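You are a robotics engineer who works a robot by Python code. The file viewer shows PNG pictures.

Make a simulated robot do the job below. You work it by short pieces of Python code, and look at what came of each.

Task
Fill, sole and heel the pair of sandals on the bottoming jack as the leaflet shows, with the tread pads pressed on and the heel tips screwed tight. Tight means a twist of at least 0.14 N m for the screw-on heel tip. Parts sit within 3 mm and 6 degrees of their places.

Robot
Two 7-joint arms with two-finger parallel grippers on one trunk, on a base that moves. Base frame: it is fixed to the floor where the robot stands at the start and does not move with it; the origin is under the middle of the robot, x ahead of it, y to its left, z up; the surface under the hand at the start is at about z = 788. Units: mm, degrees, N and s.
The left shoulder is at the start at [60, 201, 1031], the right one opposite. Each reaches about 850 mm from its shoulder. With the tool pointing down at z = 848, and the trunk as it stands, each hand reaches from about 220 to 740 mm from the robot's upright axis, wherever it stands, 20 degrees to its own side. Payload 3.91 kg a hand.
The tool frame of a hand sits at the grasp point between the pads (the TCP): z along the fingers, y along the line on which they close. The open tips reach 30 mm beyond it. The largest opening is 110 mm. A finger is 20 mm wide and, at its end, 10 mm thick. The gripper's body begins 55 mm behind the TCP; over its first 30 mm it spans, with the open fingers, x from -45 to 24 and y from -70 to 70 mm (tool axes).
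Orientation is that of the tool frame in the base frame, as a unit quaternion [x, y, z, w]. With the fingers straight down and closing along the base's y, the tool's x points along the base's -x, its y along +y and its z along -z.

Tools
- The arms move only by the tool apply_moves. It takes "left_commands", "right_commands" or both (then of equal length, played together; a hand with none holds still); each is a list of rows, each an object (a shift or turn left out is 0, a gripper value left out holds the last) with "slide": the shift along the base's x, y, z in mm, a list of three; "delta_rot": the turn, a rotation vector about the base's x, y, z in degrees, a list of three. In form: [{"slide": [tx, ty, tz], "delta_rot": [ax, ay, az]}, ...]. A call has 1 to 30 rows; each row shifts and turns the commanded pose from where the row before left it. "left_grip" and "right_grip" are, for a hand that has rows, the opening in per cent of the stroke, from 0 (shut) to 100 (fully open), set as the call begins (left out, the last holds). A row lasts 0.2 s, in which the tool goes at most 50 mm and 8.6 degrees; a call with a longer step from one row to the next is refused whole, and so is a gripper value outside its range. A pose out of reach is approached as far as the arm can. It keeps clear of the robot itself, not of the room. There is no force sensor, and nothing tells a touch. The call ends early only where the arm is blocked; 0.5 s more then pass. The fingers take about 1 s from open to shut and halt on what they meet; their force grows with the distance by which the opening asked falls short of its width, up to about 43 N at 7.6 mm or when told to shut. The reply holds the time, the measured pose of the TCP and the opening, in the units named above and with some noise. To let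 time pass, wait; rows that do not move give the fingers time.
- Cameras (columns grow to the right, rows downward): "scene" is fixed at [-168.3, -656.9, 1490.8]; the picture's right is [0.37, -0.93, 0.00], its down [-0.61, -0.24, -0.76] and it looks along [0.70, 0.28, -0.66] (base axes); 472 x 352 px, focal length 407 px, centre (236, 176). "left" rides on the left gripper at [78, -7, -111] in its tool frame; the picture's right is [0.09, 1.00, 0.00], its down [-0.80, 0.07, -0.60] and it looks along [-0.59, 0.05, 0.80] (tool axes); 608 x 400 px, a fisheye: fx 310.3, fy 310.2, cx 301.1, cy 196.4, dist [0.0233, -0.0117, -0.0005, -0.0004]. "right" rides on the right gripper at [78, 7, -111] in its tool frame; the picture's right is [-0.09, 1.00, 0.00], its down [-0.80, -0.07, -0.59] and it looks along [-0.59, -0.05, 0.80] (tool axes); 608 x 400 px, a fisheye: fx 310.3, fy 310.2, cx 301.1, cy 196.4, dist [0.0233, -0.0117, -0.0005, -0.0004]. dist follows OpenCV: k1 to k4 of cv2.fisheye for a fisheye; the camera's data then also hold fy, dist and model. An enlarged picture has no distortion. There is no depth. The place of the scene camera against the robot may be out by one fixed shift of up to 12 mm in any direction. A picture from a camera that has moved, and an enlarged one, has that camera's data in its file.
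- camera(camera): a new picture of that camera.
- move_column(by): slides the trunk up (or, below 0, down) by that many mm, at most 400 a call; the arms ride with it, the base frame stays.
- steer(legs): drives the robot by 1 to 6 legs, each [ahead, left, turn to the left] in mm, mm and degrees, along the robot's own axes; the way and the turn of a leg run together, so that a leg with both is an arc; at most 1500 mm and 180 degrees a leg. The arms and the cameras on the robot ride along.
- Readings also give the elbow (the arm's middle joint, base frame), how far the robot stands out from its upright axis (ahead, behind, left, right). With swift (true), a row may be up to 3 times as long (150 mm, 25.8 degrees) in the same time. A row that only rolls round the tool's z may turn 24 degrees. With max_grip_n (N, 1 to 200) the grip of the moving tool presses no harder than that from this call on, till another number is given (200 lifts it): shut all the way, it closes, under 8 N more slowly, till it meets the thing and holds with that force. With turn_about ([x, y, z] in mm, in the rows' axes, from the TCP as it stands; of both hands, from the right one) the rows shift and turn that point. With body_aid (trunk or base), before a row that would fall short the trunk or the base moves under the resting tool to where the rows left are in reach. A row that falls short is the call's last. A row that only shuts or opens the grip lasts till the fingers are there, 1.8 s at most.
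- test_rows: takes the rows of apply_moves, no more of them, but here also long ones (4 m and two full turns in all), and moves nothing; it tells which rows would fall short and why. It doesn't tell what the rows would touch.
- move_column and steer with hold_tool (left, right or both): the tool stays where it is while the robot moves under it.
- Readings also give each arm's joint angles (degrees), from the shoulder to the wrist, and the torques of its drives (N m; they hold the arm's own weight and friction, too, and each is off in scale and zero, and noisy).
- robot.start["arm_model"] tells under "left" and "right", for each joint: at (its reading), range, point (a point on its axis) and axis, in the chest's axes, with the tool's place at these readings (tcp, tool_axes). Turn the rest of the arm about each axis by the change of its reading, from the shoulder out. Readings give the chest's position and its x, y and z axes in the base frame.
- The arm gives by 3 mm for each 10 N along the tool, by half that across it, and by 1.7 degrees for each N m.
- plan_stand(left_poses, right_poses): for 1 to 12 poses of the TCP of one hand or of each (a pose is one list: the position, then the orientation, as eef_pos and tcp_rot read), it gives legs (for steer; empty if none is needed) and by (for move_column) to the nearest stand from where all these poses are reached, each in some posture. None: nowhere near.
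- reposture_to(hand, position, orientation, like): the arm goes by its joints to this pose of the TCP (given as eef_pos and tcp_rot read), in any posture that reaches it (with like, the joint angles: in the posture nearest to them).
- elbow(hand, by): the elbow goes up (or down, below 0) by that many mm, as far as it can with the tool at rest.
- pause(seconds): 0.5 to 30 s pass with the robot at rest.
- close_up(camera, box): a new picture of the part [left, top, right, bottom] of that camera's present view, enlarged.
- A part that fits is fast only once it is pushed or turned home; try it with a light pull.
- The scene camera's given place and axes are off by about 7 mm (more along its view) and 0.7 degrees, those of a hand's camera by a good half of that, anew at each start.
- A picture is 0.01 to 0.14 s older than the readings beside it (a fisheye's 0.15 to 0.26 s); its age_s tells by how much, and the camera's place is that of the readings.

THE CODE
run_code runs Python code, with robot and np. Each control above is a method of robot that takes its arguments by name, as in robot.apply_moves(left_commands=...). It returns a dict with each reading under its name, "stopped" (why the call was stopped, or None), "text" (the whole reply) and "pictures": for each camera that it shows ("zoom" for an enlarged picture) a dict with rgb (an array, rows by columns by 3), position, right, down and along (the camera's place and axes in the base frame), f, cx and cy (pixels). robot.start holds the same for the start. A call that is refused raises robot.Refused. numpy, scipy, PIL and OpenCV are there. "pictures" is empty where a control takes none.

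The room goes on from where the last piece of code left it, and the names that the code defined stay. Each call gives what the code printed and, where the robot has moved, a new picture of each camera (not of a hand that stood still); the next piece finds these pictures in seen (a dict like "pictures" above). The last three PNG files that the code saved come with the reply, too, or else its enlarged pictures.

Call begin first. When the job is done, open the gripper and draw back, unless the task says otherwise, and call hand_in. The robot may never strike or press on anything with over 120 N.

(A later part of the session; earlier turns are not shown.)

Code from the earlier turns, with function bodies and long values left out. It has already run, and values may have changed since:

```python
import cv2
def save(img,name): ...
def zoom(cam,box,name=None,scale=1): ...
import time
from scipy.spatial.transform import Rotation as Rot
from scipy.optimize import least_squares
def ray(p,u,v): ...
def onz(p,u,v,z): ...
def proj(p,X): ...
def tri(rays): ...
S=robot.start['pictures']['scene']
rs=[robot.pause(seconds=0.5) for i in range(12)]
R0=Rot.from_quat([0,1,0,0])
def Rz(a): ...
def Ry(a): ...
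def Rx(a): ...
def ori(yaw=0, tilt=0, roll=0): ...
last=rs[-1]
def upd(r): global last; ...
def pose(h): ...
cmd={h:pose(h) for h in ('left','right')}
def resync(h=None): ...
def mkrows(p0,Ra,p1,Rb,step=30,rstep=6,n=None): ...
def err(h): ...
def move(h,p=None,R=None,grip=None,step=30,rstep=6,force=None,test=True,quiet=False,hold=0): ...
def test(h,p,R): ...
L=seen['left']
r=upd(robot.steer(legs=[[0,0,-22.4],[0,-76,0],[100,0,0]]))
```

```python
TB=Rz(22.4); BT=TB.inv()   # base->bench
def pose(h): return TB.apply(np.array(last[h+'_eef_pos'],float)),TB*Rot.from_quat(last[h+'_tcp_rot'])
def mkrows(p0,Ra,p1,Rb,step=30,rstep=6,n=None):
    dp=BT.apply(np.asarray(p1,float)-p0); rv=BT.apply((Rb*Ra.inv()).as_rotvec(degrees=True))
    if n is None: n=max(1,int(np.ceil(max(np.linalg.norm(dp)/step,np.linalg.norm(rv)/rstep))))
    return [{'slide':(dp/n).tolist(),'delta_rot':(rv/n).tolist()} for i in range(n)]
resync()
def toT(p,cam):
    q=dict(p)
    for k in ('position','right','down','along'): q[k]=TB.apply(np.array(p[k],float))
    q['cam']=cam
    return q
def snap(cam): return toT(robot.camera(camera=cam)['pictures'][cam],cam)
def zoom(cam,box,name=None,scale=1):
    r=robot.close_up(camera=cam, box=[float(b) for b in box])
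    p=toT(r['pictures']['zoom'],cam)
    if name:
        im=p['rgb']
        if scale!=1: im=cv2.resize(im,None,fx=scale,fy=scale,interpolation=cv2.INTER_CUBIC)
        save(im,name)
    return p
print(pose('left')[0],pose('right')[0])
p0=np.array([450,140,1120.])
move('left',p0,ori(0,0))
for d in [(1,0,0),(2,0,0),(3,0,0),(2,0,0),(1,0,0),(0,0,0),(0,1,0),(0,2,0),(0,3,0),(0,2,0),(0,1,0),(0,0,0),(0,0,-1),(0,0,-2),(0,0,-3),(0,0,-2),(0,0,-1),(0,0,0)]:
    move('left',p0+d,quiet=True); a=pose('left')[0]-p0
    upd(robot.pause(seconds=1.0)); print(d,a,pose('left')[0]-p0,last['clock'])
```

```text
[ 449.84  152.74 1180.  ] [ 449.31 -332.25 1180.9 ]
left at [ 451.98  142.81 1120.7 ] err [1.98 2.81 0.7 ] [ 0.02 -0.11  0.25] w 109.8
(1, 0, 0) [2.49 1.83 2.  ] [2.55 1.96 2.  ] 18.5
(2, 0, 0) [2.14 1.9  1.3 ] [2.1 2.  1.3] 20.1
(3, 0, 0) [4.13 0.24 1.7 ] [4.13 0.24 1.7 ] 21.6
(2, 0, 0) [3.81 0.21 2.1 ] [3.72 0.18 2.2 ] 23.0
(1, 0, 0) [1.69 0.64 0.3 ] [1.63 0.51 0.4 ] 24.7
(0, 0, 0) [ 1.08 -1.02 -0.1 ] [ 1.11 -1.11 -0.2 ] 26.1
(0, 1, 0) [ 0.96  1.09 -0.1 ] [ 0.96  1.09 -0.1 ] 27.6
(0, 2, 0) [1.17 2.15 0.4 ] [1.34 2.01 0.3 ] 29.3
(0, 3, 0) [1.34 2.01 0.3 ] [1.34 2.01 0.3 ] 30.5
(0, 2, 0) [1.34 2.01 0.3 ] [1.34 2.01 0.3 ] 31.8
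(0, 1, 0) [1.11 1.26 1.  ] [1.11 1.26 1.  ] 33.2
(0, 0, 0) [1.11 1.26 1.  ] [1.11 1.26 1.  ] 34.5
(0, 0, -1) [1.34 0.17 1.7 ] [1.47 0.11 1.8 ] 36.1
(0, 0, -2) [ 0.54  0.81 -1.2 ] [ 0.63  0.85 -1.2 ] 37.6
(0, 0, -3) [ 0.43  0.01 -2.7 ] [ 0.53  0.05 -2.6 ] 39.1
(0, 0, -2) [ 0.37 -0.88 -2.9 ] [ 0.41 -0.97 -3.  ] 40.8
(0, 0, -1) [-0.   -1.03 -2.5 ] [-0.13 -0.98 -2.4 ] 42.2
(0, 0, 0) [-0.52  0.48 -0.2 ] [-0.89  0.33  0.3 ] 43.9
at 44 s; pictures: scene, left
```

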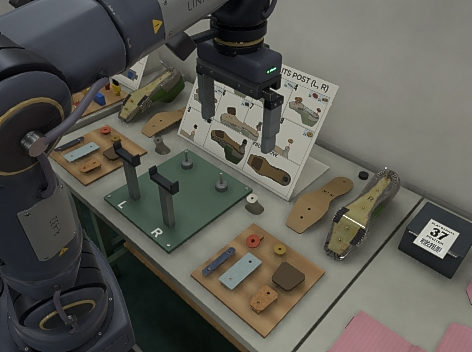

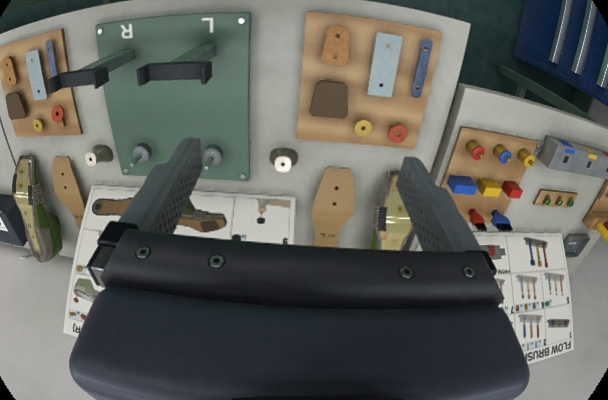

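```python
from scipy import ndimage as ndi
def zoomat(cam,X,half_mm=30,name=None,scale=1,P=None,minhalf=None):
    P=P or snap(cam)
    uv=proj(P,X); d=np.linalg.norm(np.asarray(X)-P['position'])
    h=half_mm/d*P['f']
    h=max(h,minhalf or 0)
    H,W=P['rgb'].shape[:2]
    box=[max(0,uv[0]-h),max(0,uv[1]-h),min(W,uv[0]+h),min(H,uv[1]+h)]
    return zoom(cam,box,name,scale)
def darkblob(p,uv,rad,pol=1):
    g=cv2.GaussianBlur(p['rgb'].astype(np.float32).mean(2),(0,0),0.8)*pol
    x0,y0=int(round(uv[0])),int(round(uv[1])); r=int(rad)
    xa,ya=max(0,x0-r),max(0,y0-r)
    w=g[ya:y0+r+1,xa:x0+r+1]
    ws=cv2.GaussianBlur(w,(0,0),2)
    iy,ix=np.unravel_index(np.argmin(ws),ws.shape)
    th=(ws.min()+np.median(w))/2
    lab,n=ndi.label(w<th); m=ndi.binary_fill_holes(lab==lab[iy,ix])
    ys,xs=np.nonzero(m)
    return np.array([xs.mean()+xa,ys.mean()+ya]),2*np.sqrt(m.sum()/np.pi)
P=snap('left'); Xh=onz(P,285,163,835); print(Xh)
z=zoomat('left',Xh,25,'a.png')
print(z['f'],darkblob(z,proj(z,Xh),60))
for d in [(1,0,0),(2,0,0),(3,0,0),(2,0,0),(1,0,0),(0,0,0),(0,1,0),(0,2,0),(0,3,0),(0,2,0),(0,1,0),(0,0,0),(10,0,0),(0,0,0),(-10,0,0),(0,0,0)]:
    move('left',p0+d,quiet=True); upd(robot.pause(seconds=0.5))
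    z=zoomat('left',Xh,25); uv,dd=darkblob(z,proj(z,Xh),60)
    print(d,pose('left')[0]-p0,err('left')[1],onz(z,*uv,835)[:2]-Xh[:2],round(dd,1))
```

```text
[607.55 131.97 835.  ]
2268.1 (array([290.96, 315.98]), np.float64(30.8400703617415))
(1, 0, 0) [1.19 0.54 1.1 ] [ 0.02 -0.11  0.14] [ 3.92 -4.67] 30.7
(2, 0, 0) [2.63 1.24 0.9 ] [ 0.02 -0.11  0.14] [ 2.48 -3.19] 30.8
(3, 0, 0) [2.63 1.24 0.9 ] [ 0.02 -0.11  0.14] [ 2.55 -3.17] 30.9
(2, 0, 0) [2.22 1.18 1.4 ] [ 0.02 -0.11  0.14] [ 2.56 -3.15] 30.8
(1, 0, 0) [-0.59  0.13  0.4 ] [ 0.02 -0.11  0.14] [ 3.   -3.76] 30.9
(0, 0, 0) [-0.5   0.17  0.4 ] [ 0.02 -0.11  0.14] [ 3.02 -3.79] 30.9
(0, 1, 0) [-0.09  0.77  1.6 ] [ 0.02 -0.11  0.14] [ 1.42 -5.34] 30.7
(0, 2, 0) [-0.18  2.03 -0.6 ] [ 0.02 -0.11  0.14] [ 1.13 -3.94] 30.8
(0, 3, 0) [0.19 4.02 1.3 ] [ 0.02 -0.11  0.14] [ 2.03 -4.15] 30.8
(0, 2, 0) [0.64 3.45 2.5 ] [ 0.02 -0.11  0.14] [ 0.83 -4.65] 30.7
(0, 1, 0) [0.3 1.9 0.2] [ 0.02 -0.11  0.14] [ 0.84 -4.04] 30.9
(0, 0, 0) [0.24 0.47 0.7 ] [-0.11 -0.02  0.14] [ 1.01 -4.34] 30.8
(10, 0, 0) [11.23  1.11  2.  ] [ 0.02 -0.11  0.14] [ 0.89 -2.63] 31.3
(0, 0, 0) [ 1.    0.46 -0.2 ] [ 0.02 -0.11  0.14] [-0.34 -5.62] 30.8
(-10, 0, 0) [-10.87   1.19   0.8 ] [-0.11 -0.02  0.14] [ 0.4  -3.23] 30.4
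(0, 0, 0) [-0.11  0.54  0.4 ] [ 0.02 -0.11  0.14] [ 0.33 -3.29] 30.8
at 60 s; pictures: scene, a.png
```

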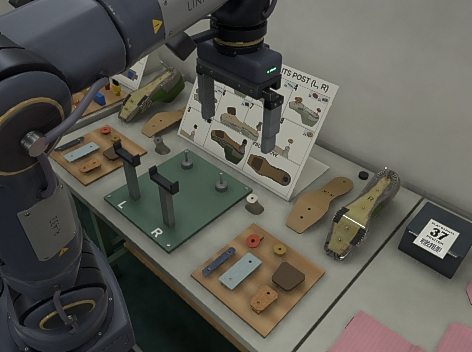

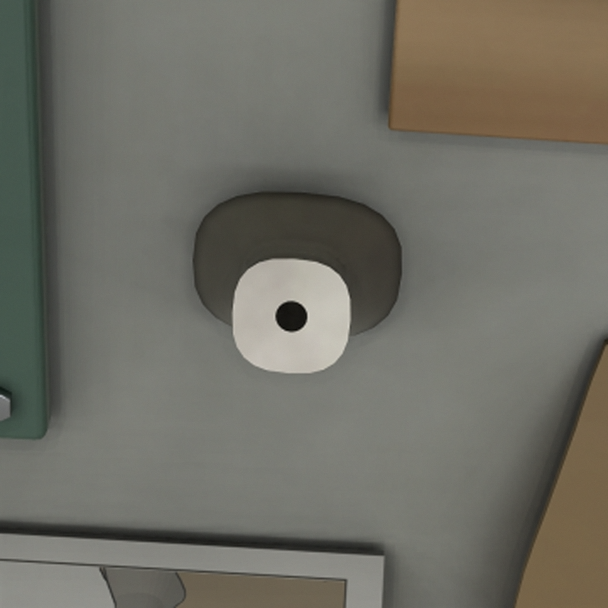

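```python
zA=zoom('left',[270,0,450,180],'a.png',1.5)
zB=zoom('left',[260,110,440,290],'b.png',1.5)
zC=zoom('left',[80,0,270,190],'c.png',1.5)
```

```text
at 60 s; pictures: a.png, b.png, c.png
```

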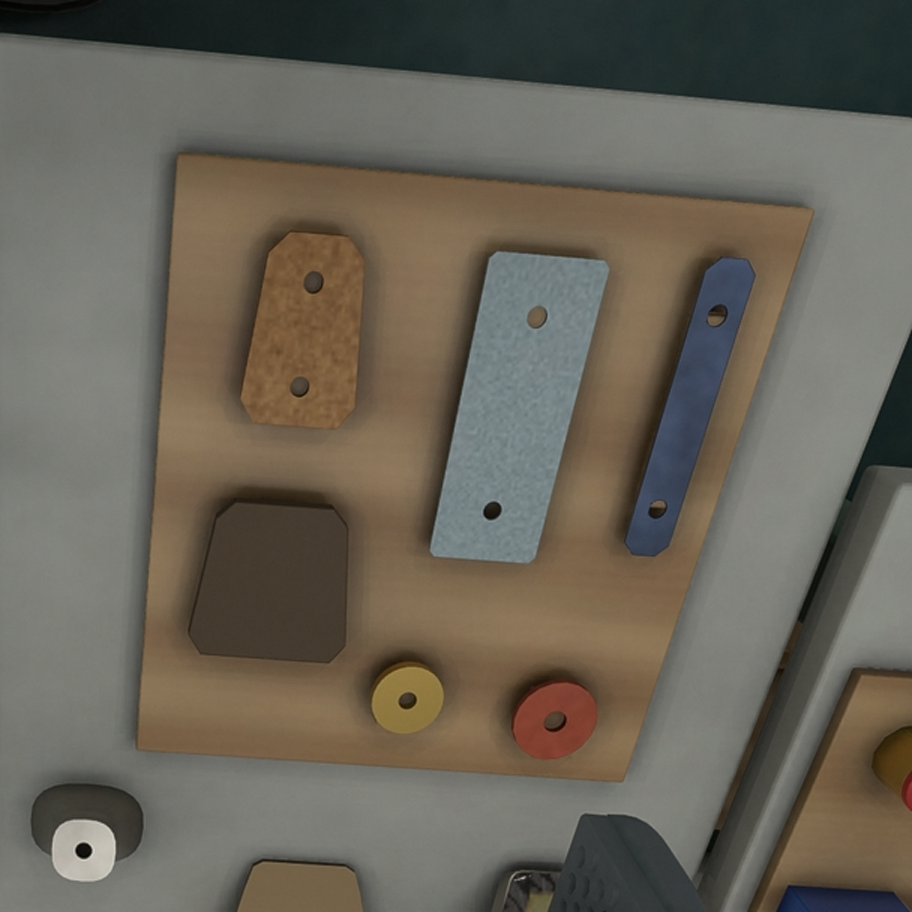

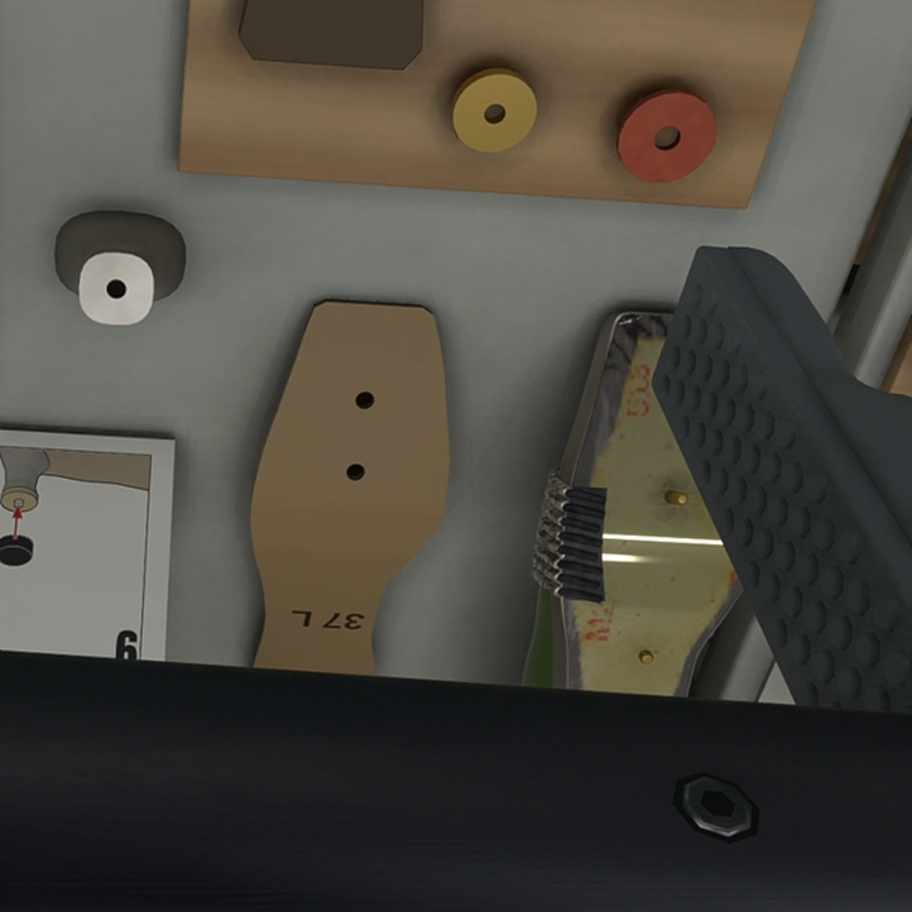

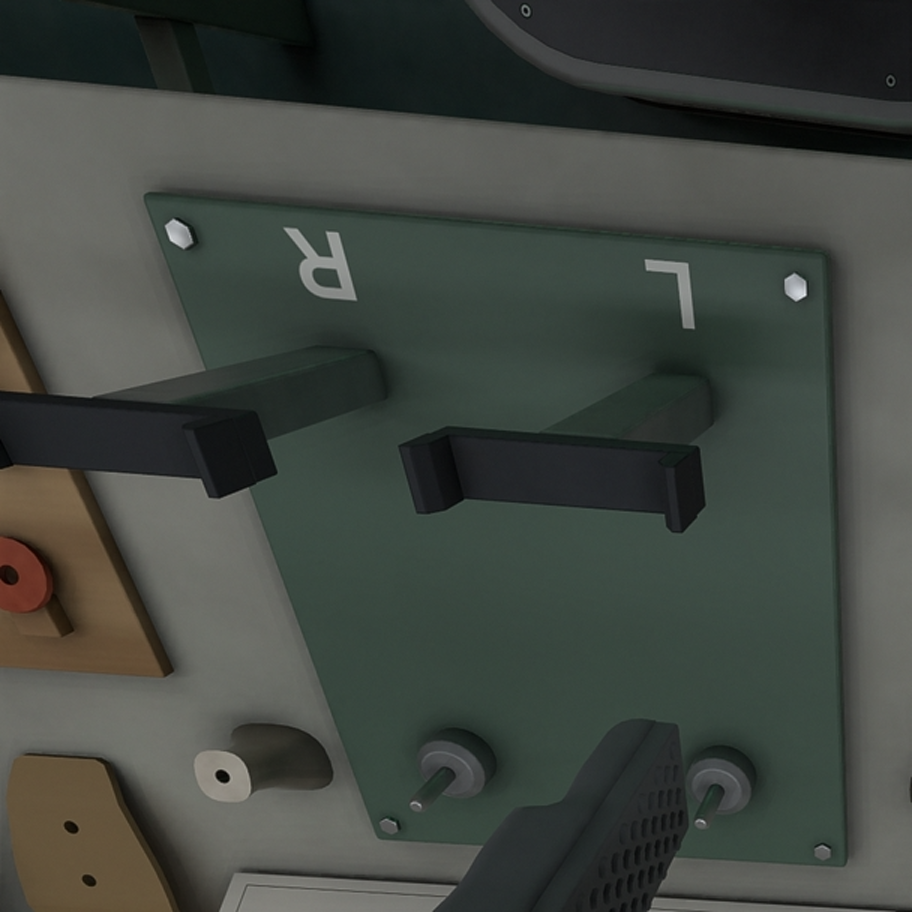

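```python
import os,pickle
CAL={'left':np.zeros(6),'right':np.zeros(6),'scene':np.zeros(6)}
def camR(p): return np.stack([p['right'],p['down'],p['along']],1)
def corr(p,x=None):
    x=CAL[p['cam']] if x is None else x
    raw=p.get('raw') or (np.array(p['position']),Rot.from_matrix(camR(p)).as_matrix())
    M=raw[1]; q=dict(p); q['raw']=raw
    q['position']=raw[0]+M@x[:3]
    M2=M@Rot.from_rotvec(x[3:],degrees=True).as_matrix()
    q['right'],q['down'],q['along']=M2.T
    return q
_toT=toT
def toT(p,cam): return corr(_toT(p,cam))
def basis(n):
    n=np.asarray(n,float); n=n/np.linalg.norm(n)
    e1=np.array([1,0,0.])-n*n[0]; e1/=np.linalg.norm(e1); return e1,np.cross(n,e1),n
def ortho(p,X,half=8,res=0.1,n=(0,0,1),half2=None):
    # picture up = +u, picture left = +v
    e1,e2,n=basis(n); N=int(round(half/res)); N2=int(round((half2 or half)/res))
    a=-(np.arange(-N,N+1))*res; b=-(np.arange(-N2,N2+1))*res
    G=np.asarray(X)[None,None]+a[:,None,None]*e1+b[None,:,None]*e2
    uv=proj(p,G).astype(np.float32)
    im=cv2.remap(p['rgb'],uv[...,0],uv[...,1],cv2.INTER_CUBIC)
    f=lambda x,y: np.asarray(X)-(y-N)*res*e1-(x-N2)*res*e2
    return im,f
def fitcircle(p,X,r=3.0,search=4,n=(0,0,1),dr=0.4,res=0.1,sig=2.0):
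    im,f=ortho(p,X,r+search+2,res,n)
    g=cv2.GaussianBlur(im.astype(np.float32),(0,0),sig)
    g=np.log(g+12)
    gx=cv2.Sobel(g,cv2.CV_32F,1,0)/8; gy=cv2.Sobel(g,cv2.CV_32F,0,1)/8
    N=im.shape[0]//2; th=np.linspace(0,2*np.pi,48,endpoint=False); s=int(search/res)
    best=(-1,)
    D=[np.sqrt(np.sqrt(((gx*np.cos(t)+gy*np.sin(t))**2).sum(2))) for t in th]
    for rr in np.arange(r-dr,r+dr+1e-6,0.1 if dr<0.6 else 0.2)/res:
        acc=np.zeros((2*s+1,2*s+1),np.float32)
        for t,d in zip(th,D):
            ox=int(round(rr*np.cos(t))); oy=int(round(rr*np.sin(t)))
            acc+=d[N-s+oy:N+s+1+oy,N-s+ox:N+s+1+ox]
        iy,ix=np.unravel_index(acc.argmax(),acc.shape)
        if acc.max()>best[0]: best=(acc.max(),ix+N-s,iy+N-s,rr,np.median(acc))
    sc,cx,cy,rr,med=best
    offs=np.arange(-4,4.01,0.25); pts=[];ws=[]
    for t,d in zip(th,D):
        xs=cx+(rr+offs)*np.cos(t); ys=cy+(rr+offs)*np.sin(t)
        v=ndi.map_coordinates(d,[ys,xs],order=3 if 0 else 1); i=v.argmax()
        if 0<i<len(offs)-1: pts.append((xs[i],ys[i])); ws.append(v[i])
    q=0
    if len(pts)>12:
        pts=np.array(pts)
        o=least_squares(lambda x:np.hypot(pts[:,0]-x[0],pts[:,1]-x[1])-x[2],[cx,cy,rr],loss='cauchy',f_scale=0.7)
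        cx,cy,rr=o.x; q=(np.abs(o.fun)<1.2).sum()/48
    vis=im.copy(); cv2.circle(vis,(int(cx*16),int(cy*16)),int(rr*16),(0,255,0),1,cv2.LINE_AA,4)
    Y=f(cx,cy)
    return dict(X=Y,r=rr*res,q=q,sc=sc/med,vis=vis,uv=proj(p,Y),ray=ray(p,*proj(p,Y)))
def montage(ims,name,cols=8,size=140,labels=None):
    rows=(len(ims)+cols-1)//cols; M=np.zeros((rows*size,min(cols,len(ims))*size,3),np.uint8)
    for i,im in enumerate(ims):
        t=cv2.resize(im,(size,size),interpolation=cv2.INTER_AREA if im.shape[0]>size else cv2.INTER_CUBIC)
        if labels: cv2.putText(t,str(labels[i]),(2,12),cv2.FONT_HERSHEY_SIMPLEX,0.42,(255,255,0),1,cv2.LINE_AA)
        M[i//cols*size:(i//cols+1)*size,i%cols*size:(i%cols+1)*size]=t
    save(M,name)
LM={}
for n,(zz,u,v,h) in dict(Lcork1=(zA,313,282,810),Lcork2=(zA,299,386,810),Lfelt1=(zA,537,317,810),Lfelt2=(zA,492,510,810),Lsh1=(zA,717,315,810),Lsh2=(zA,657,508,810),Lyel=(zA,407,700,812),Lred=(zA,555,720,810),Lheel=(zA,84,850,835),Lsole1=(zB,365,400,800),Lsole2=(zB,355,472,805),Rheel=(zC,222,776,835)).items():
    LM[n]=onz(zz,u/1.5,v/1.5,h)
P=snap('left'); ims=[]
for n,X in LM.items():
    z=zoomat('left',X,25,P=P); c=fitcircle(z,X,dr=0.5); print(n,c['X'],round(c['r'],2),round(c['q'],2),round(c['sc'],2)); ims.append(c['vis'])
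montage(ims,'a.png',6,160,list(LM))
```

```text
Lcork1 [418.6  186.15 810.  ] 2.96 1.0 4.13
Lcork2 [447.51 186.62 810.  ] 2.96 1.0 3.81
Lfelt1 [421.59 255.8  810.  ] 3.04 1.0 4.85
Lfelt2 [479.15 256.77 810.  ] 2.87 0.96 5.14
Lsh1 [416.07 310.61 810.  ] 2.98 0.83 3.91
Lsh2 [473.71 311.6  810.  ] 2.89 0.92 4.0
Lyel [547.48 242.48 812.  ] 3.23 1.0 4.74
Lred [550.86 298.55 810.  ] 3.38 0.5 2.95
Lheel [607.89 128.64 835.  ] 3.15 0.5 7.15
Lsole1 [667.63 221.84 800.  ] 3.51 0.52 5.12
Lsole2 [697.33 222.71 805.  ] 3.53 0.44 4.67
Rheel [ 618.59 -202.64  835.  ] 3.06 0.29 4.79
at 60 s; pictures: a.png
```

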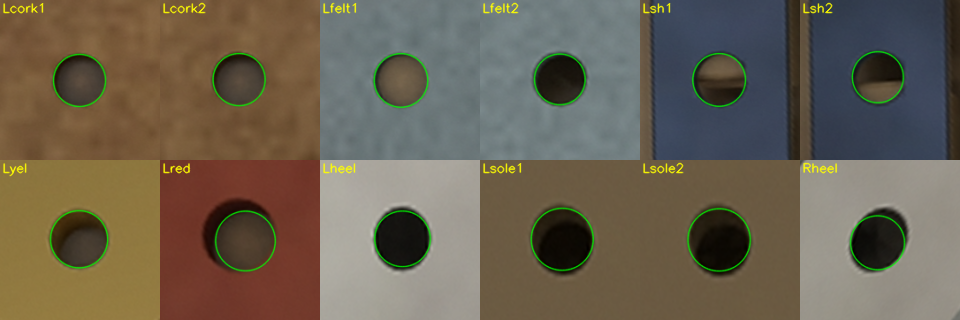

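```python
CAMP={'left':np.array([78,-7,-111.]),'right':np.array([78,7,-111.])}
def lookpose(h,T,dist,yaw,tilt,ang=22,roll=0):
    R=ori(yaw,tilt,roll); d=R.apply([-np.sin(np.radians(ang)),0,np.cos(np.radians(ang))])
    return np.asarray(T)-dist*d-R.apply(CAMP[h]),R
def reach(h,p,R,frm=None):
    rows=mkrows(*(frm or cmd[h]),p,R,100,25)
    t=robot.test_rows(**{h+'_commands':rows})['text']
    return ('every row is in reach' in t),t
VIEWS=[]
def collect(h,names,half=22):
    upd(robot.pause(seconds=0.6))
    P=snap(h); V={'cam':h,'P':P,'z':{},'pose':pose(h)}
    for n in names:
        uv=proj(P,LM[n])
        if not(15<uv[0]<593 and 10<uv[1]<228): continue
        V['z'][n]=zoomat(h,LM[n],half,P=P)
    VIEWS.append(V); return V
Ln=[n for n in LM if n[0]=='L']
T=np.array([510,240,810.])
plan=[(400,0,0),(330,0,-20),(330,0,15),(330,35,0),(330,70,0),(330,70,-20),(330,-35,0),(330,-70,0),(330,-70,-20),(270,0,-10),(270,30,-10),(270,-30,-10),(450,10,-10)]
for d,y,t in plan:
    p,R=lookpose('left',T,d,y,t); print((d,y,t),p,reach('left',p,R)[1][:150])
```

```text
(400, 0, 0) [ 438.16  247.   1069.87] every row is in reach
(330, 0, -20) [ 533.81  247.   1008.82] every row is in reach
(330, 0, 15) [415.47 247.   986.52] every row is in reach
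(330, 35, 0) [ 468.62  219.57 1004.97] every row is in reach
(330, 70, 0) [ 487.82  199.53 1004.97] every row is in reach
(330, 70, -20) [ 511.57  264.77 1008.82] every row is in reach
(330, -35, 0) [ 476.65  271.9  1004.97] every row is in reach
(330, -70, 0) [ 500.97  285.26 1004.97] every row is in reach
(330, -70, -20) [ 524.72  220.02 1008.82] every row is in reach
(270, 0, -10) [511.4  247.   951.24] every row is in reach
(270, 30, -10) [507.72 246.76 951.24] every row is in reach
(270, -30, -10) [514.72 245.36 951.24] every row is in reach
(450, 10, -10) [ 473.31  240.64 1127.31] every row is in reach
at 60 s; pictures: scene
```

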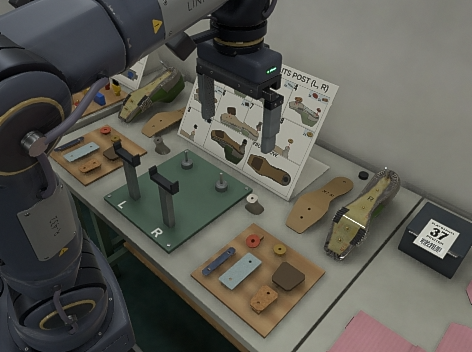

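```python
t0=time.time()
for d,y,t in plan:
    p,R=lookpose('left',T,d,y,t); move('left',p,R); V=collect('left',Ln); print(len(V['z']),time.time()-t0)
```

```text
left at [ 436.92  246.28 1069.  ] err [-1.24 -0.72 -0.87] [-0.11 -0.02  0.14] w 109.8
11 20.526331424713135
left at [ 534.11  250.86 1011.4 ] err [0.29 3.86 2.58] [0.04 0.08 0.14] w 109.8
9 39.82963418960571
left at [415.85 248.84 989.6 ] err [0.38 1.84 3.08] [ 0.08 -0.34  0.18] w 109.8
11 60.00940656661987
left at [ 470.51  218.05 1004.8 ] err [ 1.89 -1.52 -0.17] [0.05 0.16 0.03] w 109.8
11 82.49775075912476
left at [ 490.06  200.26 1005.6 ] err [2.25 0.73 0.63] [0.32 0.17 0.05] w 109.8
11 104.31482696533203
left at [ 513.31  266.95 1008.9 ] err [1.74 2.17 0.08] [ 0.07  0.09 -0.06] w 109.8
11 124.76863169670105
left at [ 478.47  273.79 1006.  ] err [1.82 1.89 1.03] [ 0.19 -0.37 -0.14] w 109.8
8 141.40174770355225
left at [ 502.72  286.06 1006.2 ] err [1.75 0.79 1.23] [ 0.06 -0.15 -0.03] w 109.8
10 159.00823211669922
left at [ 525.96  222.08 1008.  ] err [ 1.23  2.07 -0.82] [-0.07 -0.39  0.12] w 109.8
10 178.3164370059967
left at [514.04 246.81 953.2 ] err [ 2.63 -0.19  1.96] [ 0.04 -0.16 -0.07] w 109.8
8 196.36743903160095
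left at [510.8  246.77 952.4 ] err [3.09 0.01 1.16] [0.2  0.1  0.21] w 109.8
9 216.34940099716187
left at [517.04 245.56 952.  ] err [2.32 0.2  0.76] [ 0.17 -0.03 -0.07] w 109.8
7 232.67412757873535
left at [ 477.76  242.45 1129.7 ] err [4.45 1.81 2.39] [ 0.17 -0.39 -0.16] w 109.8
11 255.6499400138855
at 94 s; pictures: scene, left, 345_zoom.png, 346_zoom.png, 347_zoom.png
```

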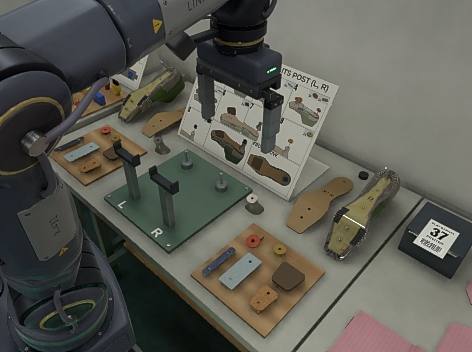

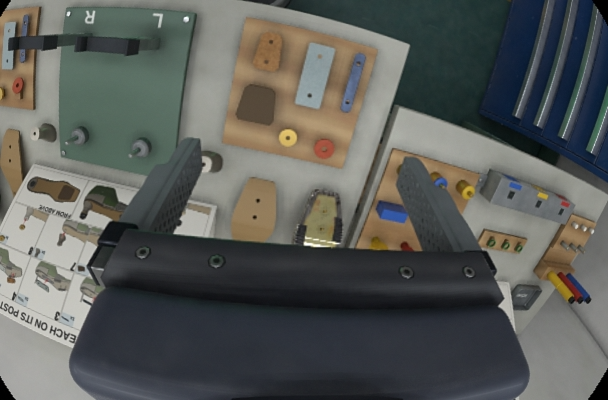

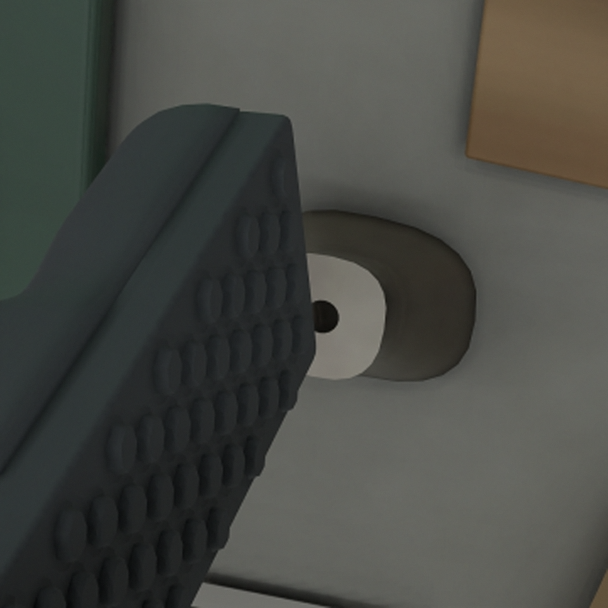

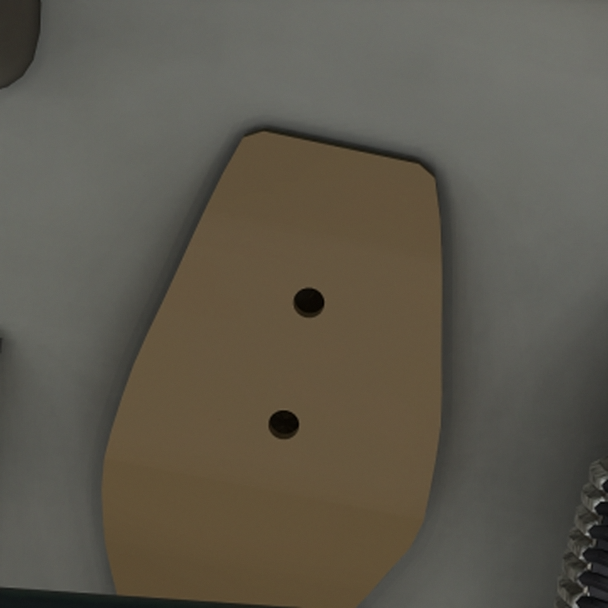

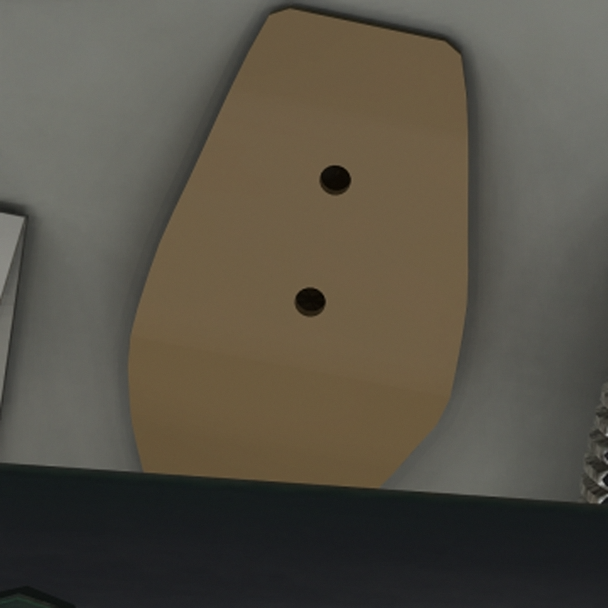

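```python
RAD={};NRM={}
def lmr(n):
    for k,v in dict(cork=2.95,felt=2.95,sh=2.95,yel=3.2,red=3.8,heel=3.2,sole=3.4).items():
        if k in n: return v
def viewpic(V,p):
    q=corr(p)
    if 'dx' in V: q=shift(q,V['dx'])
    return q
def shift(q,dx):
    q=dict(q); q['position']=q['position']+dx[:3]; Rr=Rot.from_rotvec(dx[3:],degrees=True)
    for k in ('right','down','along'): q[k]=Rr.apply(q[k])
    return q
def detect(V,search=5,show=None):
    V['obs']={}
    for n,z in V['z'].items():
        q=viewpic(V,z)
        c=fitcircle(q,LM[n],lmr(n),search,NRM.get(n,(0,0,1)),dr=0.2)
        ok=c['q']>0.45 and c['sc']>2.3
        if ok: V['obs'][n]=(z,c['uv'],c['q'])
        if show is not None: show.append((c['vis'],'%s %.1f %.1f'%(n,c['q'],c['sc'])))
def BA(views,cams,fixLM=(),st=1.0,sr=0.12,verbose=True):
    names=sorted({n for V in views for n in V['obs'] if n not in fixLM})
    def unpack(x):
        c=dict(CAL); i=0
        for k in cams: c[k]=x[i:i+6]; i+=6
        L=dict(LM)
        for n in names: L[n]=x[i:i+3]; i+=3
        return c,L,x[i:].reshape(-1,6)
    def res(x,det=False):
        c,L,D=unpack(x); out=[];pr=[]
        for V,dx in zip(views,D):
            q0=shift(corr(V['P'],c[V['cam']]),dx)
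            for n,(z,uv,w) in V['obs'].items():
                q=dict(q0); q.pop('model',None); q.pop('fy',None); q.update(f=z['f'],cx=z['cx'],cy=z['cy'])
                e=(proj(q,L[n])-uv)/z['f']*np.linalg.norm(L[n]-q['position'])
                out.append(e/0.08); 
            if V['cam']=='scene': pr+= list(dx/1e-3)
            else: pr+= list(dx[:3]/st)+list(dx[3:]/sr)
        for k in cams: pr+=list(c[k][:3]/(8 if k=='scene' else 4))+list(c[k][3:]/0.6)
        o=np.concatenate(out)
        if det: return o*0.08
        o=np.sign(o)*np.sqrt(2*4*np.log1p(o**2/4)/2)
        return np.concatenate([o,pr])
    x0=np.concatenate([CAL[k] for k in cams]+[LM[n] for n in names]+[V.get('dx',np.zeros(6)) for V in views])
    o=least_squares(res,x0,x_scale=1.0,max_nfev=60,diff_step=None)
    c,L,D=unpack(o.x); CAL.update(c); LM.update(L)
    for V,dx in zip(views,D): V['dx']=dx
    e=res(o.x,True)
    if verbose:
        cov=np.linalg.inv(o.jac.T@o.jac); sd=np.sqrt(np.diag(cov))
        for i,k in enumerate(cams): print(k,CAL[k],'+-',sd[6*i:6*i+6])
        print('median',np.median(np.abs(e)),'90%',np.percentile(np.abs(e),90),'max',np.abs(e).max(),'view sd',D.std(0))
    return e
sh=[]
for V in VIEWS: detect(V,7,sh)
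print([len(V['obs']) for V in VIEWS])
e=BA(VIEWS,['left'])
for n in Ln: print(n,LM[n])
montage([s[0] for s in sh[:60]],'a.png',11,100,[s[1] for s in sh[:60]])
```

```text
[8, 8, 8, 8, 9, 5, 8, 8, 8, 7, 7, 7, 11]
left [-2.31 -3.24 -4.5   0.01  0.51 -0.34] +- [0.7  1.01 2.1  0.07 0.15 0.22]
median 0.01449858262299546 90% 0.06158592412341584 max 0.40325463407031303 view sd [0.37 0.6  0.49 0.04 0.05 0.05]
Lcork1 [414.25 187.1  799.44]
Lcork2 [444.03 187.91 799.4 ]
Lfelt1 [416.78 259.39 797.77]
Lfelt2 [476.35 261.06 797.72]
Lsh1 [410.58 316.12 797.68]
Lsh2 [470.11 317.8  797.65]
Lyel [546.61 246.67 801.14]
Lred [550.05 305.19 799.38]
Lheel [612.5  129.84 820.85]
Lsole1 [664.98 225.21 796.91]
Lsole2 [688.88 225.94 812.63]
at 94 s; pictures: a.png
```

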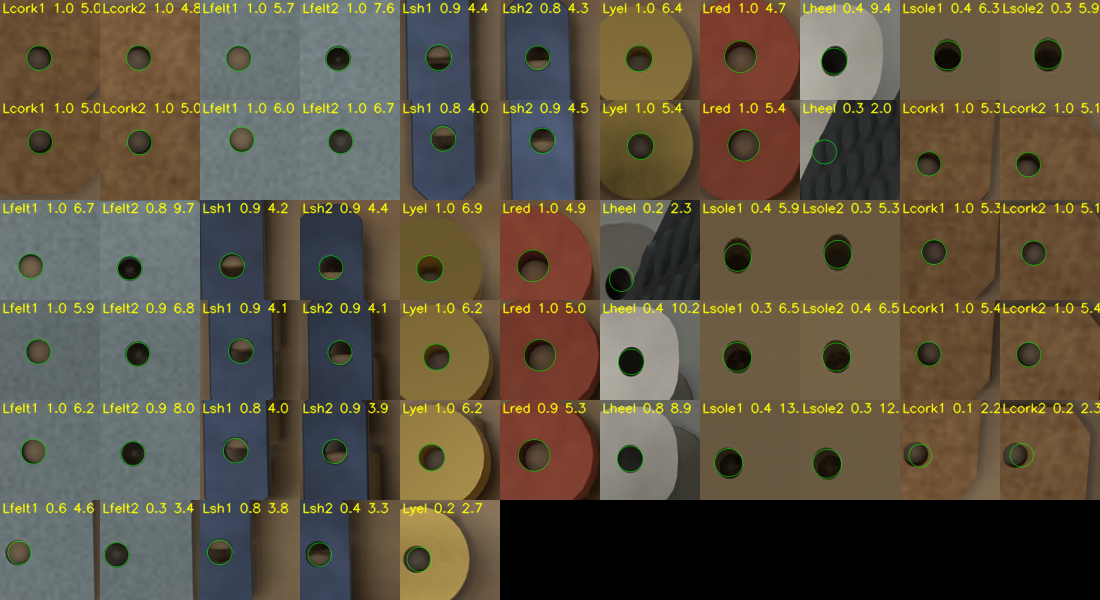

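```python
def nrm(a): return np.array([-np.sin(np.radians(a)),0,np.cos(np.radians(a))])
NRM.update(Lsole1=nrm(28),Lsole2=nrm(28),Lheel=nrm(-17))
sh=[]
for V in VIEWS: detect(V,5,sh)
e=BA(VIEWS,['left'])
sh=[]
for V in VIEWS: detect(V,2,sh)
print([len(V['obs']) for V in VIEWS])
e=BA(VIEWS,['left'])
for n in Ln: print(n,LM[n])
s2=[s for s in sh if 'sole' in s[1] or 'heel' in s[1]]
montage([s[0] for s in s2],'a.png',11,100,[s[1] for s in s2])
FG={}
for g in (100,50,8):
    r=move('left',grip=g,hold=6)
    FG[g]=(zoom('left',[170,100,430,260] if g==100 else [220,100,380,260]),pose('left'),last['left_gripper_width'])
save(np.hstack([FG[100][0]['rgb'],FG[50][0]['rgb']]),'b.png'); save(FG[8][0]['rgb'],'c.png')
```

```text
left [-2.81 -3.   -4.73  0.04  0.62 -0.42] +- [0.63 0.98 2.08 0.07 0.13 0.2 ]
median 0.013267496721953542 90% 0.053998631140297085 max 2.1478675918978882 view sd [0.36 0.6  0.49 0.04 0.04 0.05]
[9, 7, 8, 8, 9, 10, 7, 8, 7, 6, 7, 6, 10]
code17:50: RuntimeWarning: invalid value encountered in sqrt
  cov=np.linalg.inv(o.jac.T@o.jac); sd=np.sqrt(np.diag(cov))
left [-2.62 -2.93 -4.97  0.03  0.58 -0.41] +- [0.64 0.99 2.1  0.07 0.14 0.21]
median 0.01159459834595283 90% 0.053085961221847444 max 2.270279864969684 view sd [0.35 0.58 0.49 0.04 0.04 0.05]
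Lcork1 [414.25 186.9  799.65]
Lcork2 [444.06 187.76 799.61]
Lfelt1 [416.67 259.27 798.  ]
Lfelt2 [476.29 261.03 797.94]
Lsh1 [410.34 316.04 797.92]
Lsh2 [469.95 317.82 797.89]
Lyel [546.65 246.73 801.34]
Lred [ 350.4   249.47 1027.41]
Lheel [611.61 130.39 821.38]
Lsole1 [665.6  225.36 796.7 ]
Lsole2 [694.77 226.21 803.03]
left at [ 479.19  241.86 1129.4 ] err [5.88 1.22 2.09] [ 0.12 -0.27 -0.29] w 109.8
left at [ 479.36  241.71 1129.4 ] err [6.05 1.07 2.09] [ 0.1  -0.16 -0.17] w 54.7
left at [ 479.66  241.51 1129.5 ] err [6.35 0.87 2.19] [ 0.07 -0.05 -0.17] w 9.4
at 100 s; pictures: scene, left, a.png, b.png, c.png
```

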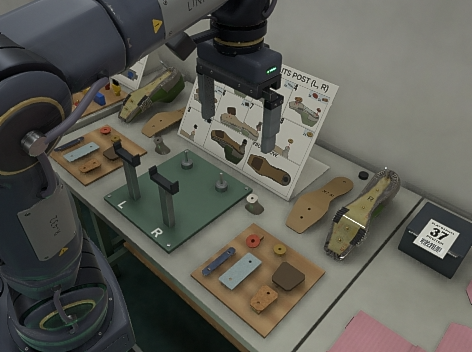

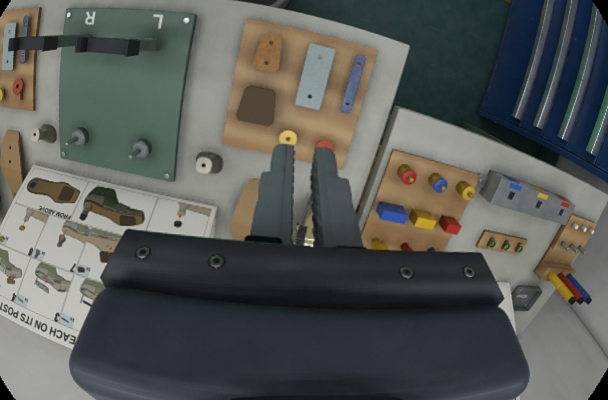

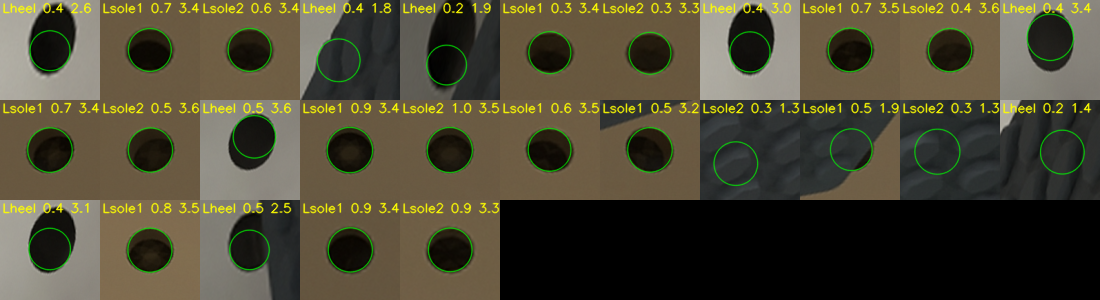

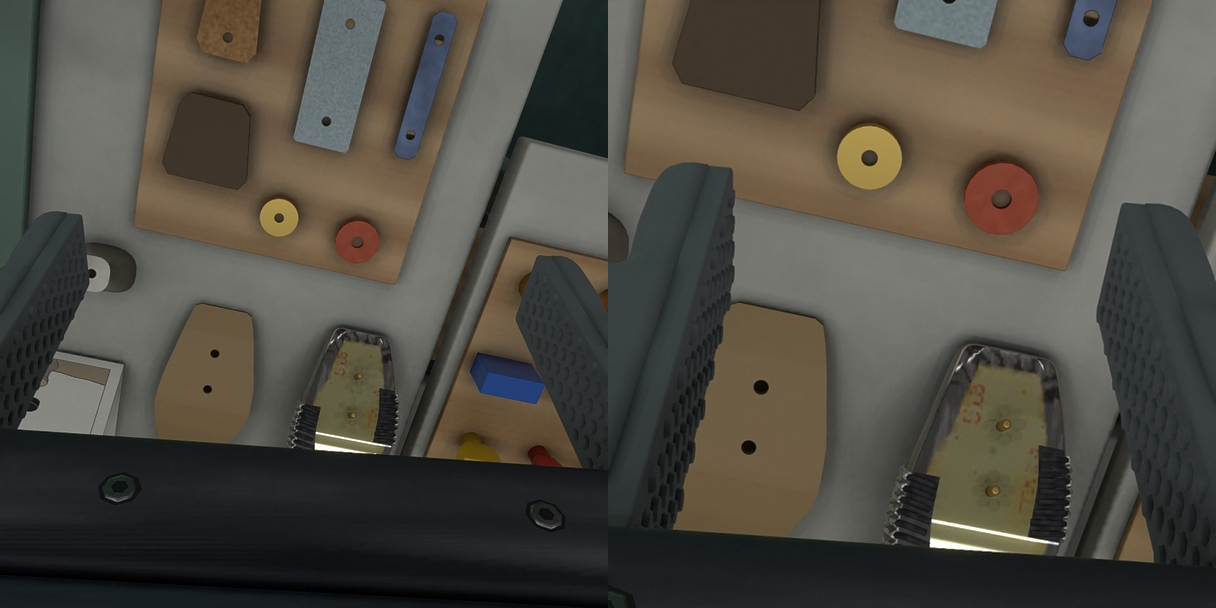

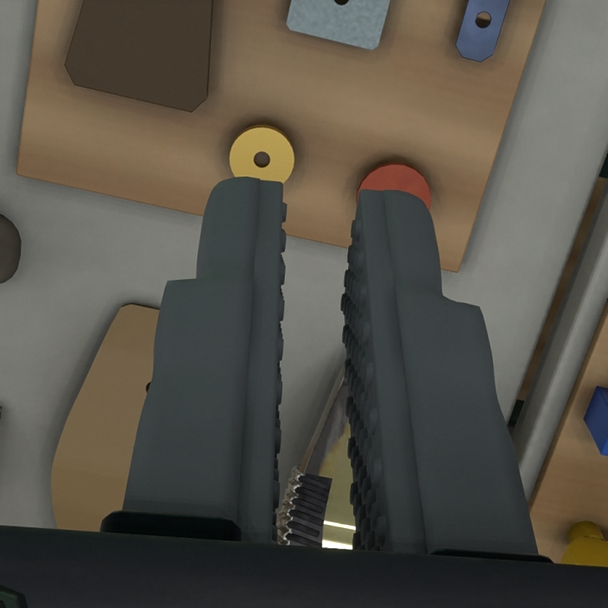

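```python
for g in FG:
    z,(p,R),w=FG[g]
    print(R.inv().apply(z['raw'][0]-p), (R.inv().as_matrix()@z['raw'][1]).T.round(4).tolist())
MOUNT={}
MOUNT['left']=(np.mean([FG[g][1][1].inv().apply(FG[g][0]['raw'][0]-FG[g][1][0]) for g in FG],0),Rot.from_matrix(np.mean([FG[g][1][1].inv().as_matrix()@FG[g][0]['raw'][1] for g in FG],0)).as_matrix())
def intool(z,x=None):
    q=dict(z); q['raw']=MOUNT[z['cam']]; return corr(q,x)
def fingertri(FG,obs,x=None):
    out=[]
    for side in (0,1):
        rays=[]
        for g,o in obs.items():
            z,_,w=FG[g]; o_,d=ray(intool(z,x),*o[side]); rays.append((o_+np.array([0,(1 if side==0 else -1)*w/2,0]),d))
        out.append(tri(rays))
    return out
obsL={100:((82,215),(536,256)),50:((124,168),(513,203)),8:((283,182),(360,190))}
print('nominal',fingertri(FG,obsL,np.zeros(6)))
print('cal',fingertri(FG,obsL))
obsL2={100:((89,281),(517,319))}
q=intool(FG[100][0]); print(onz(q,89,281,30),onz(q,517,319,30),onz(q,82,215,30),onz(q,536,256,30),q['position'])
def tiny(): save(np.zeros((8,8,3),np.uint8),'t.png')
```

```text
[  79.05   -7.01 -111.17] [[0.0889, 0.996, 0.0015], [-0.8009, 0.0724, -0.5945], [-0.5922, 0.0517, 0.8041]]
[  78.47   -7.33 -111.05] [[0.0881, 0.9961, -0.0008], [-0.8018, 0.0704, -0.5935], [-0.5911, 0.0529, 0.8049]]
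[  79.87   -7.01 -110.69] [[0.0869, 0.9962, -0.0013], [-0.8012, 0.0692, -0.5944], [-0.592, 0.0527, 0.8042]]
nominal [(array([ 5.23,  0.46, 34.48]), [0.18562576172437853, 0.07280373017875262, 0.18913308951465713]), (array([ 3.76,  2.43, 35.88]), [0.32184746751119236, 0.1009870069073381, 0.22115123638968875])]
cal [(array([10.09, -1.18, 32.55]), [0.06183177170789293, 0.09648700482048354, 0.057822958959523704]), (array([ 9.58,  0.75, 33.22]), [0.09678945865259439, 0.08747195061731776, 0.01286479481934001])]
[ -6.74 -55.29  30.  ] [-7.58 54.96 30.  ] [ 11.34 -55.24  30.  ] [11.11 54.23 30.  ] [  84.19  -10.19 -113.23]
at 100 s; pictures: none, as the robot has not moved
```

```python
def lmr(n):
    for k,v in dict(cork=2.95,felt=2.95,sh=2.95,yel=3.2,red=3.55,heel=3.2,sole=3.3).items():
        if k in n: return v
def meanmount(h):
    vs=[V for V in VIEWS if V['cam']==h]
    return (np.mean([V['pose'][1].inv().apply(V['P']['raw'][0]-V['pose'][0]) for V in vs],0),Rot.from_matrix(np.mean([V['pose'][1].inv().as_matrix()@V['P']['raw'][1] for V in vs],0)).as_matrix())
MOUNT['left']=meanmount('left'); print(MOUNT['left'][0],MOUNT['left'][1].T.round(4).tolist())
FING={'left':(FG,obsL)}
def BA(views,cams,fixLM=(),st=0.7,sr=0.08,verbose=True):
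    cnt={}
    for V in views:
        for n in V['obs']: cnt[n]=cnt.get(n,0)+1
    names=sorted(n for n in cnt if n not in fixLM and cnt[n]>=2)
    def unpack(x):
        c=dict(CAL); i=0
        for k in cams: c[k]=x[i:i+6]; i+=6
        L=dict(LM)
        for n in names: L[n]=x[i:i+3]; i+=3
        return c,L,x[i:].reshape(-1,6)
    L0=np.concatenate([LM[n] for n in names]) if names else np.zeros(0)
    def res(x,det=False):
        c,L,D=unpack(x); out=[];pr=[]
        for V,dx in zip(views,D):
            q0=shift(corr(V['P'],c[V['cam']]),dx)
            for n,(z,uv,w) in V['obs'].items():
                if n not in names and n not in fixLM: continue
                Y=(L[n]-q0['position'])@camR(q0)
                out.append((Y[:2]/Y[2]-(uv-[z['cx'],z['cy']])/z['f'])*Y[2]/(0.08 if V['cam']!='scene' else 0.15))
            if V['cam']=='scene': pr+= list(dx/1e-3)
            else: pr+= list(dx[:3]/st)+list(dx[3:]/sr)
        for k in cams:
            pr+=list(c[k][:3]/(10 if k=='scene' else 5))+list(c[k][3:]/0.7)
            if k in FING:
                ft=fingertri(*FING[k],c[k]); pr+=list(((ft[0][0]+ft[1][0])/2-[9.6,0,30])/0.4)
        if names: pr+=list((np.concatenate([L[n] for n in names])-L0)/20)
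        o=np.concatenate(out)
        if det: return o*0.08
        o=np.sign(o)*np.sqrt(4*np.log1p(o**2/4))
        return np.concatenate([o,pr])
    x0=np.concatenate([CAL[k] for k in cams]+[LM[n] for n in names]+[V.get('dx',np.zeros(6)) for V in views])
    o=least_squares(res,x0,max_nfev=40)
    c,L,D=unpack(o.x); CAL.update(c); LM.update(L)
    for V,dx in zip(views,D): V['dx']=dx
    e=res(o.x,True)
    if verbose:
        sd=np.sqrt(np.abs(np.diag(np.linalg.pinv(o.jac.T@o.jac))))
        for i,k in enumerate(cams): print(k,CAL[k],'+-',sd[6*i:6*i+6])
        print('median %.3f 90%% %.3f max %.2f'%(np.median(np.abs(e)),np.percentile(np.abs(e),90),np.abs(e).max()),'view sd',D.std(0))
    return e
LM['Lred']=np.array([550.05,305.0,799.6]); NRM.update(Lsole1=nrm(12),Lsole2=nrm(12),Lheel=nrm(15))
for it in range(2):
    sh=[]
    for V in VIEWS: detect(V,3,sh)
    e=BA(VIEWS,['left'])
for n in Ln: print(n,LM[n])
print(fingertri(FG,obsL))
s2=[s for s in sh if 'sole1' in s[1] or 'heel' in s[1] or 'red' in s[1]]
montage([s[0] for s in s2],'a.png',11,100,[s[1] for s in s2])
move('left',grip=100,hold=4)
move('right',[440,-390,1080],ori(0,0))
zD=zoom('right',[190,0,410,220],'b.png',1.5)
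```

```text
[  77.8    -6.97 -111.44] [[0.0881, 0.9961, -0.0], [-0.801, 0.0709, -0.5945], [-0.5921, 0.0524, 0.8041]]
left [-2.91 -2.26 -7.43  0.04  0.71 -0.58] +- [0.4  0.36 0.38 0.06 0.1  0.16]
median 0.013 90% 0.084 max 0.65 view sd [0.33 0.54 0.43 0.04 0.04 0.05]
left [-2.7  -2.27 -7.44  0.03  0.65 -0.52] +- [0.4  0.36 0.38 0.06 0.1  0.16]
median 0.011 90% 0.049 max 0.84 view sd [0.32 0.54 0.46 0.04 0.03 0.04]
Lcork1 [413.74 186.45 800.46]
Lcork2 [443.7  187.38 800.41]
Lfelt1 [416.01 259.19 798.76]
Lfelt2 [475.94 261.09 798.7 ]
Lsh1 [409.52 316.25 798.66]
Lsh2 [469.43 318.16 798.62]
Lyel [546.68 246.88 802.12]
Lred [549.89 305.8  798.94]
Lheel [613.73 129.6  821.05]
Lsole1 [666.3  225.66 797.41]
Lsole2 [695.61 226.6  803.77]
[(array([ 9.56, -1.07, 29.68]), [0.11095792072669858, 0.09898576376335806, 0.09642722006286643]), (array([ 9.21,  0.85, 30.32]), [0.038915375275155824, 0.08414745553110403, 0.04526316609684744])]
left at [ 477.82  241.51 1129.7 ] err [4.51 0.87 2.39] [ 0.25  0.12 -0.3 ] w 109.5
right at [ 438.44 -391.68 1080.4 ] err [-1.56 -1.68  0.4 ] [0.   0.   0.25] w 110.2
at 104 s; pictures: scene, right, left, a.png, b.png
```

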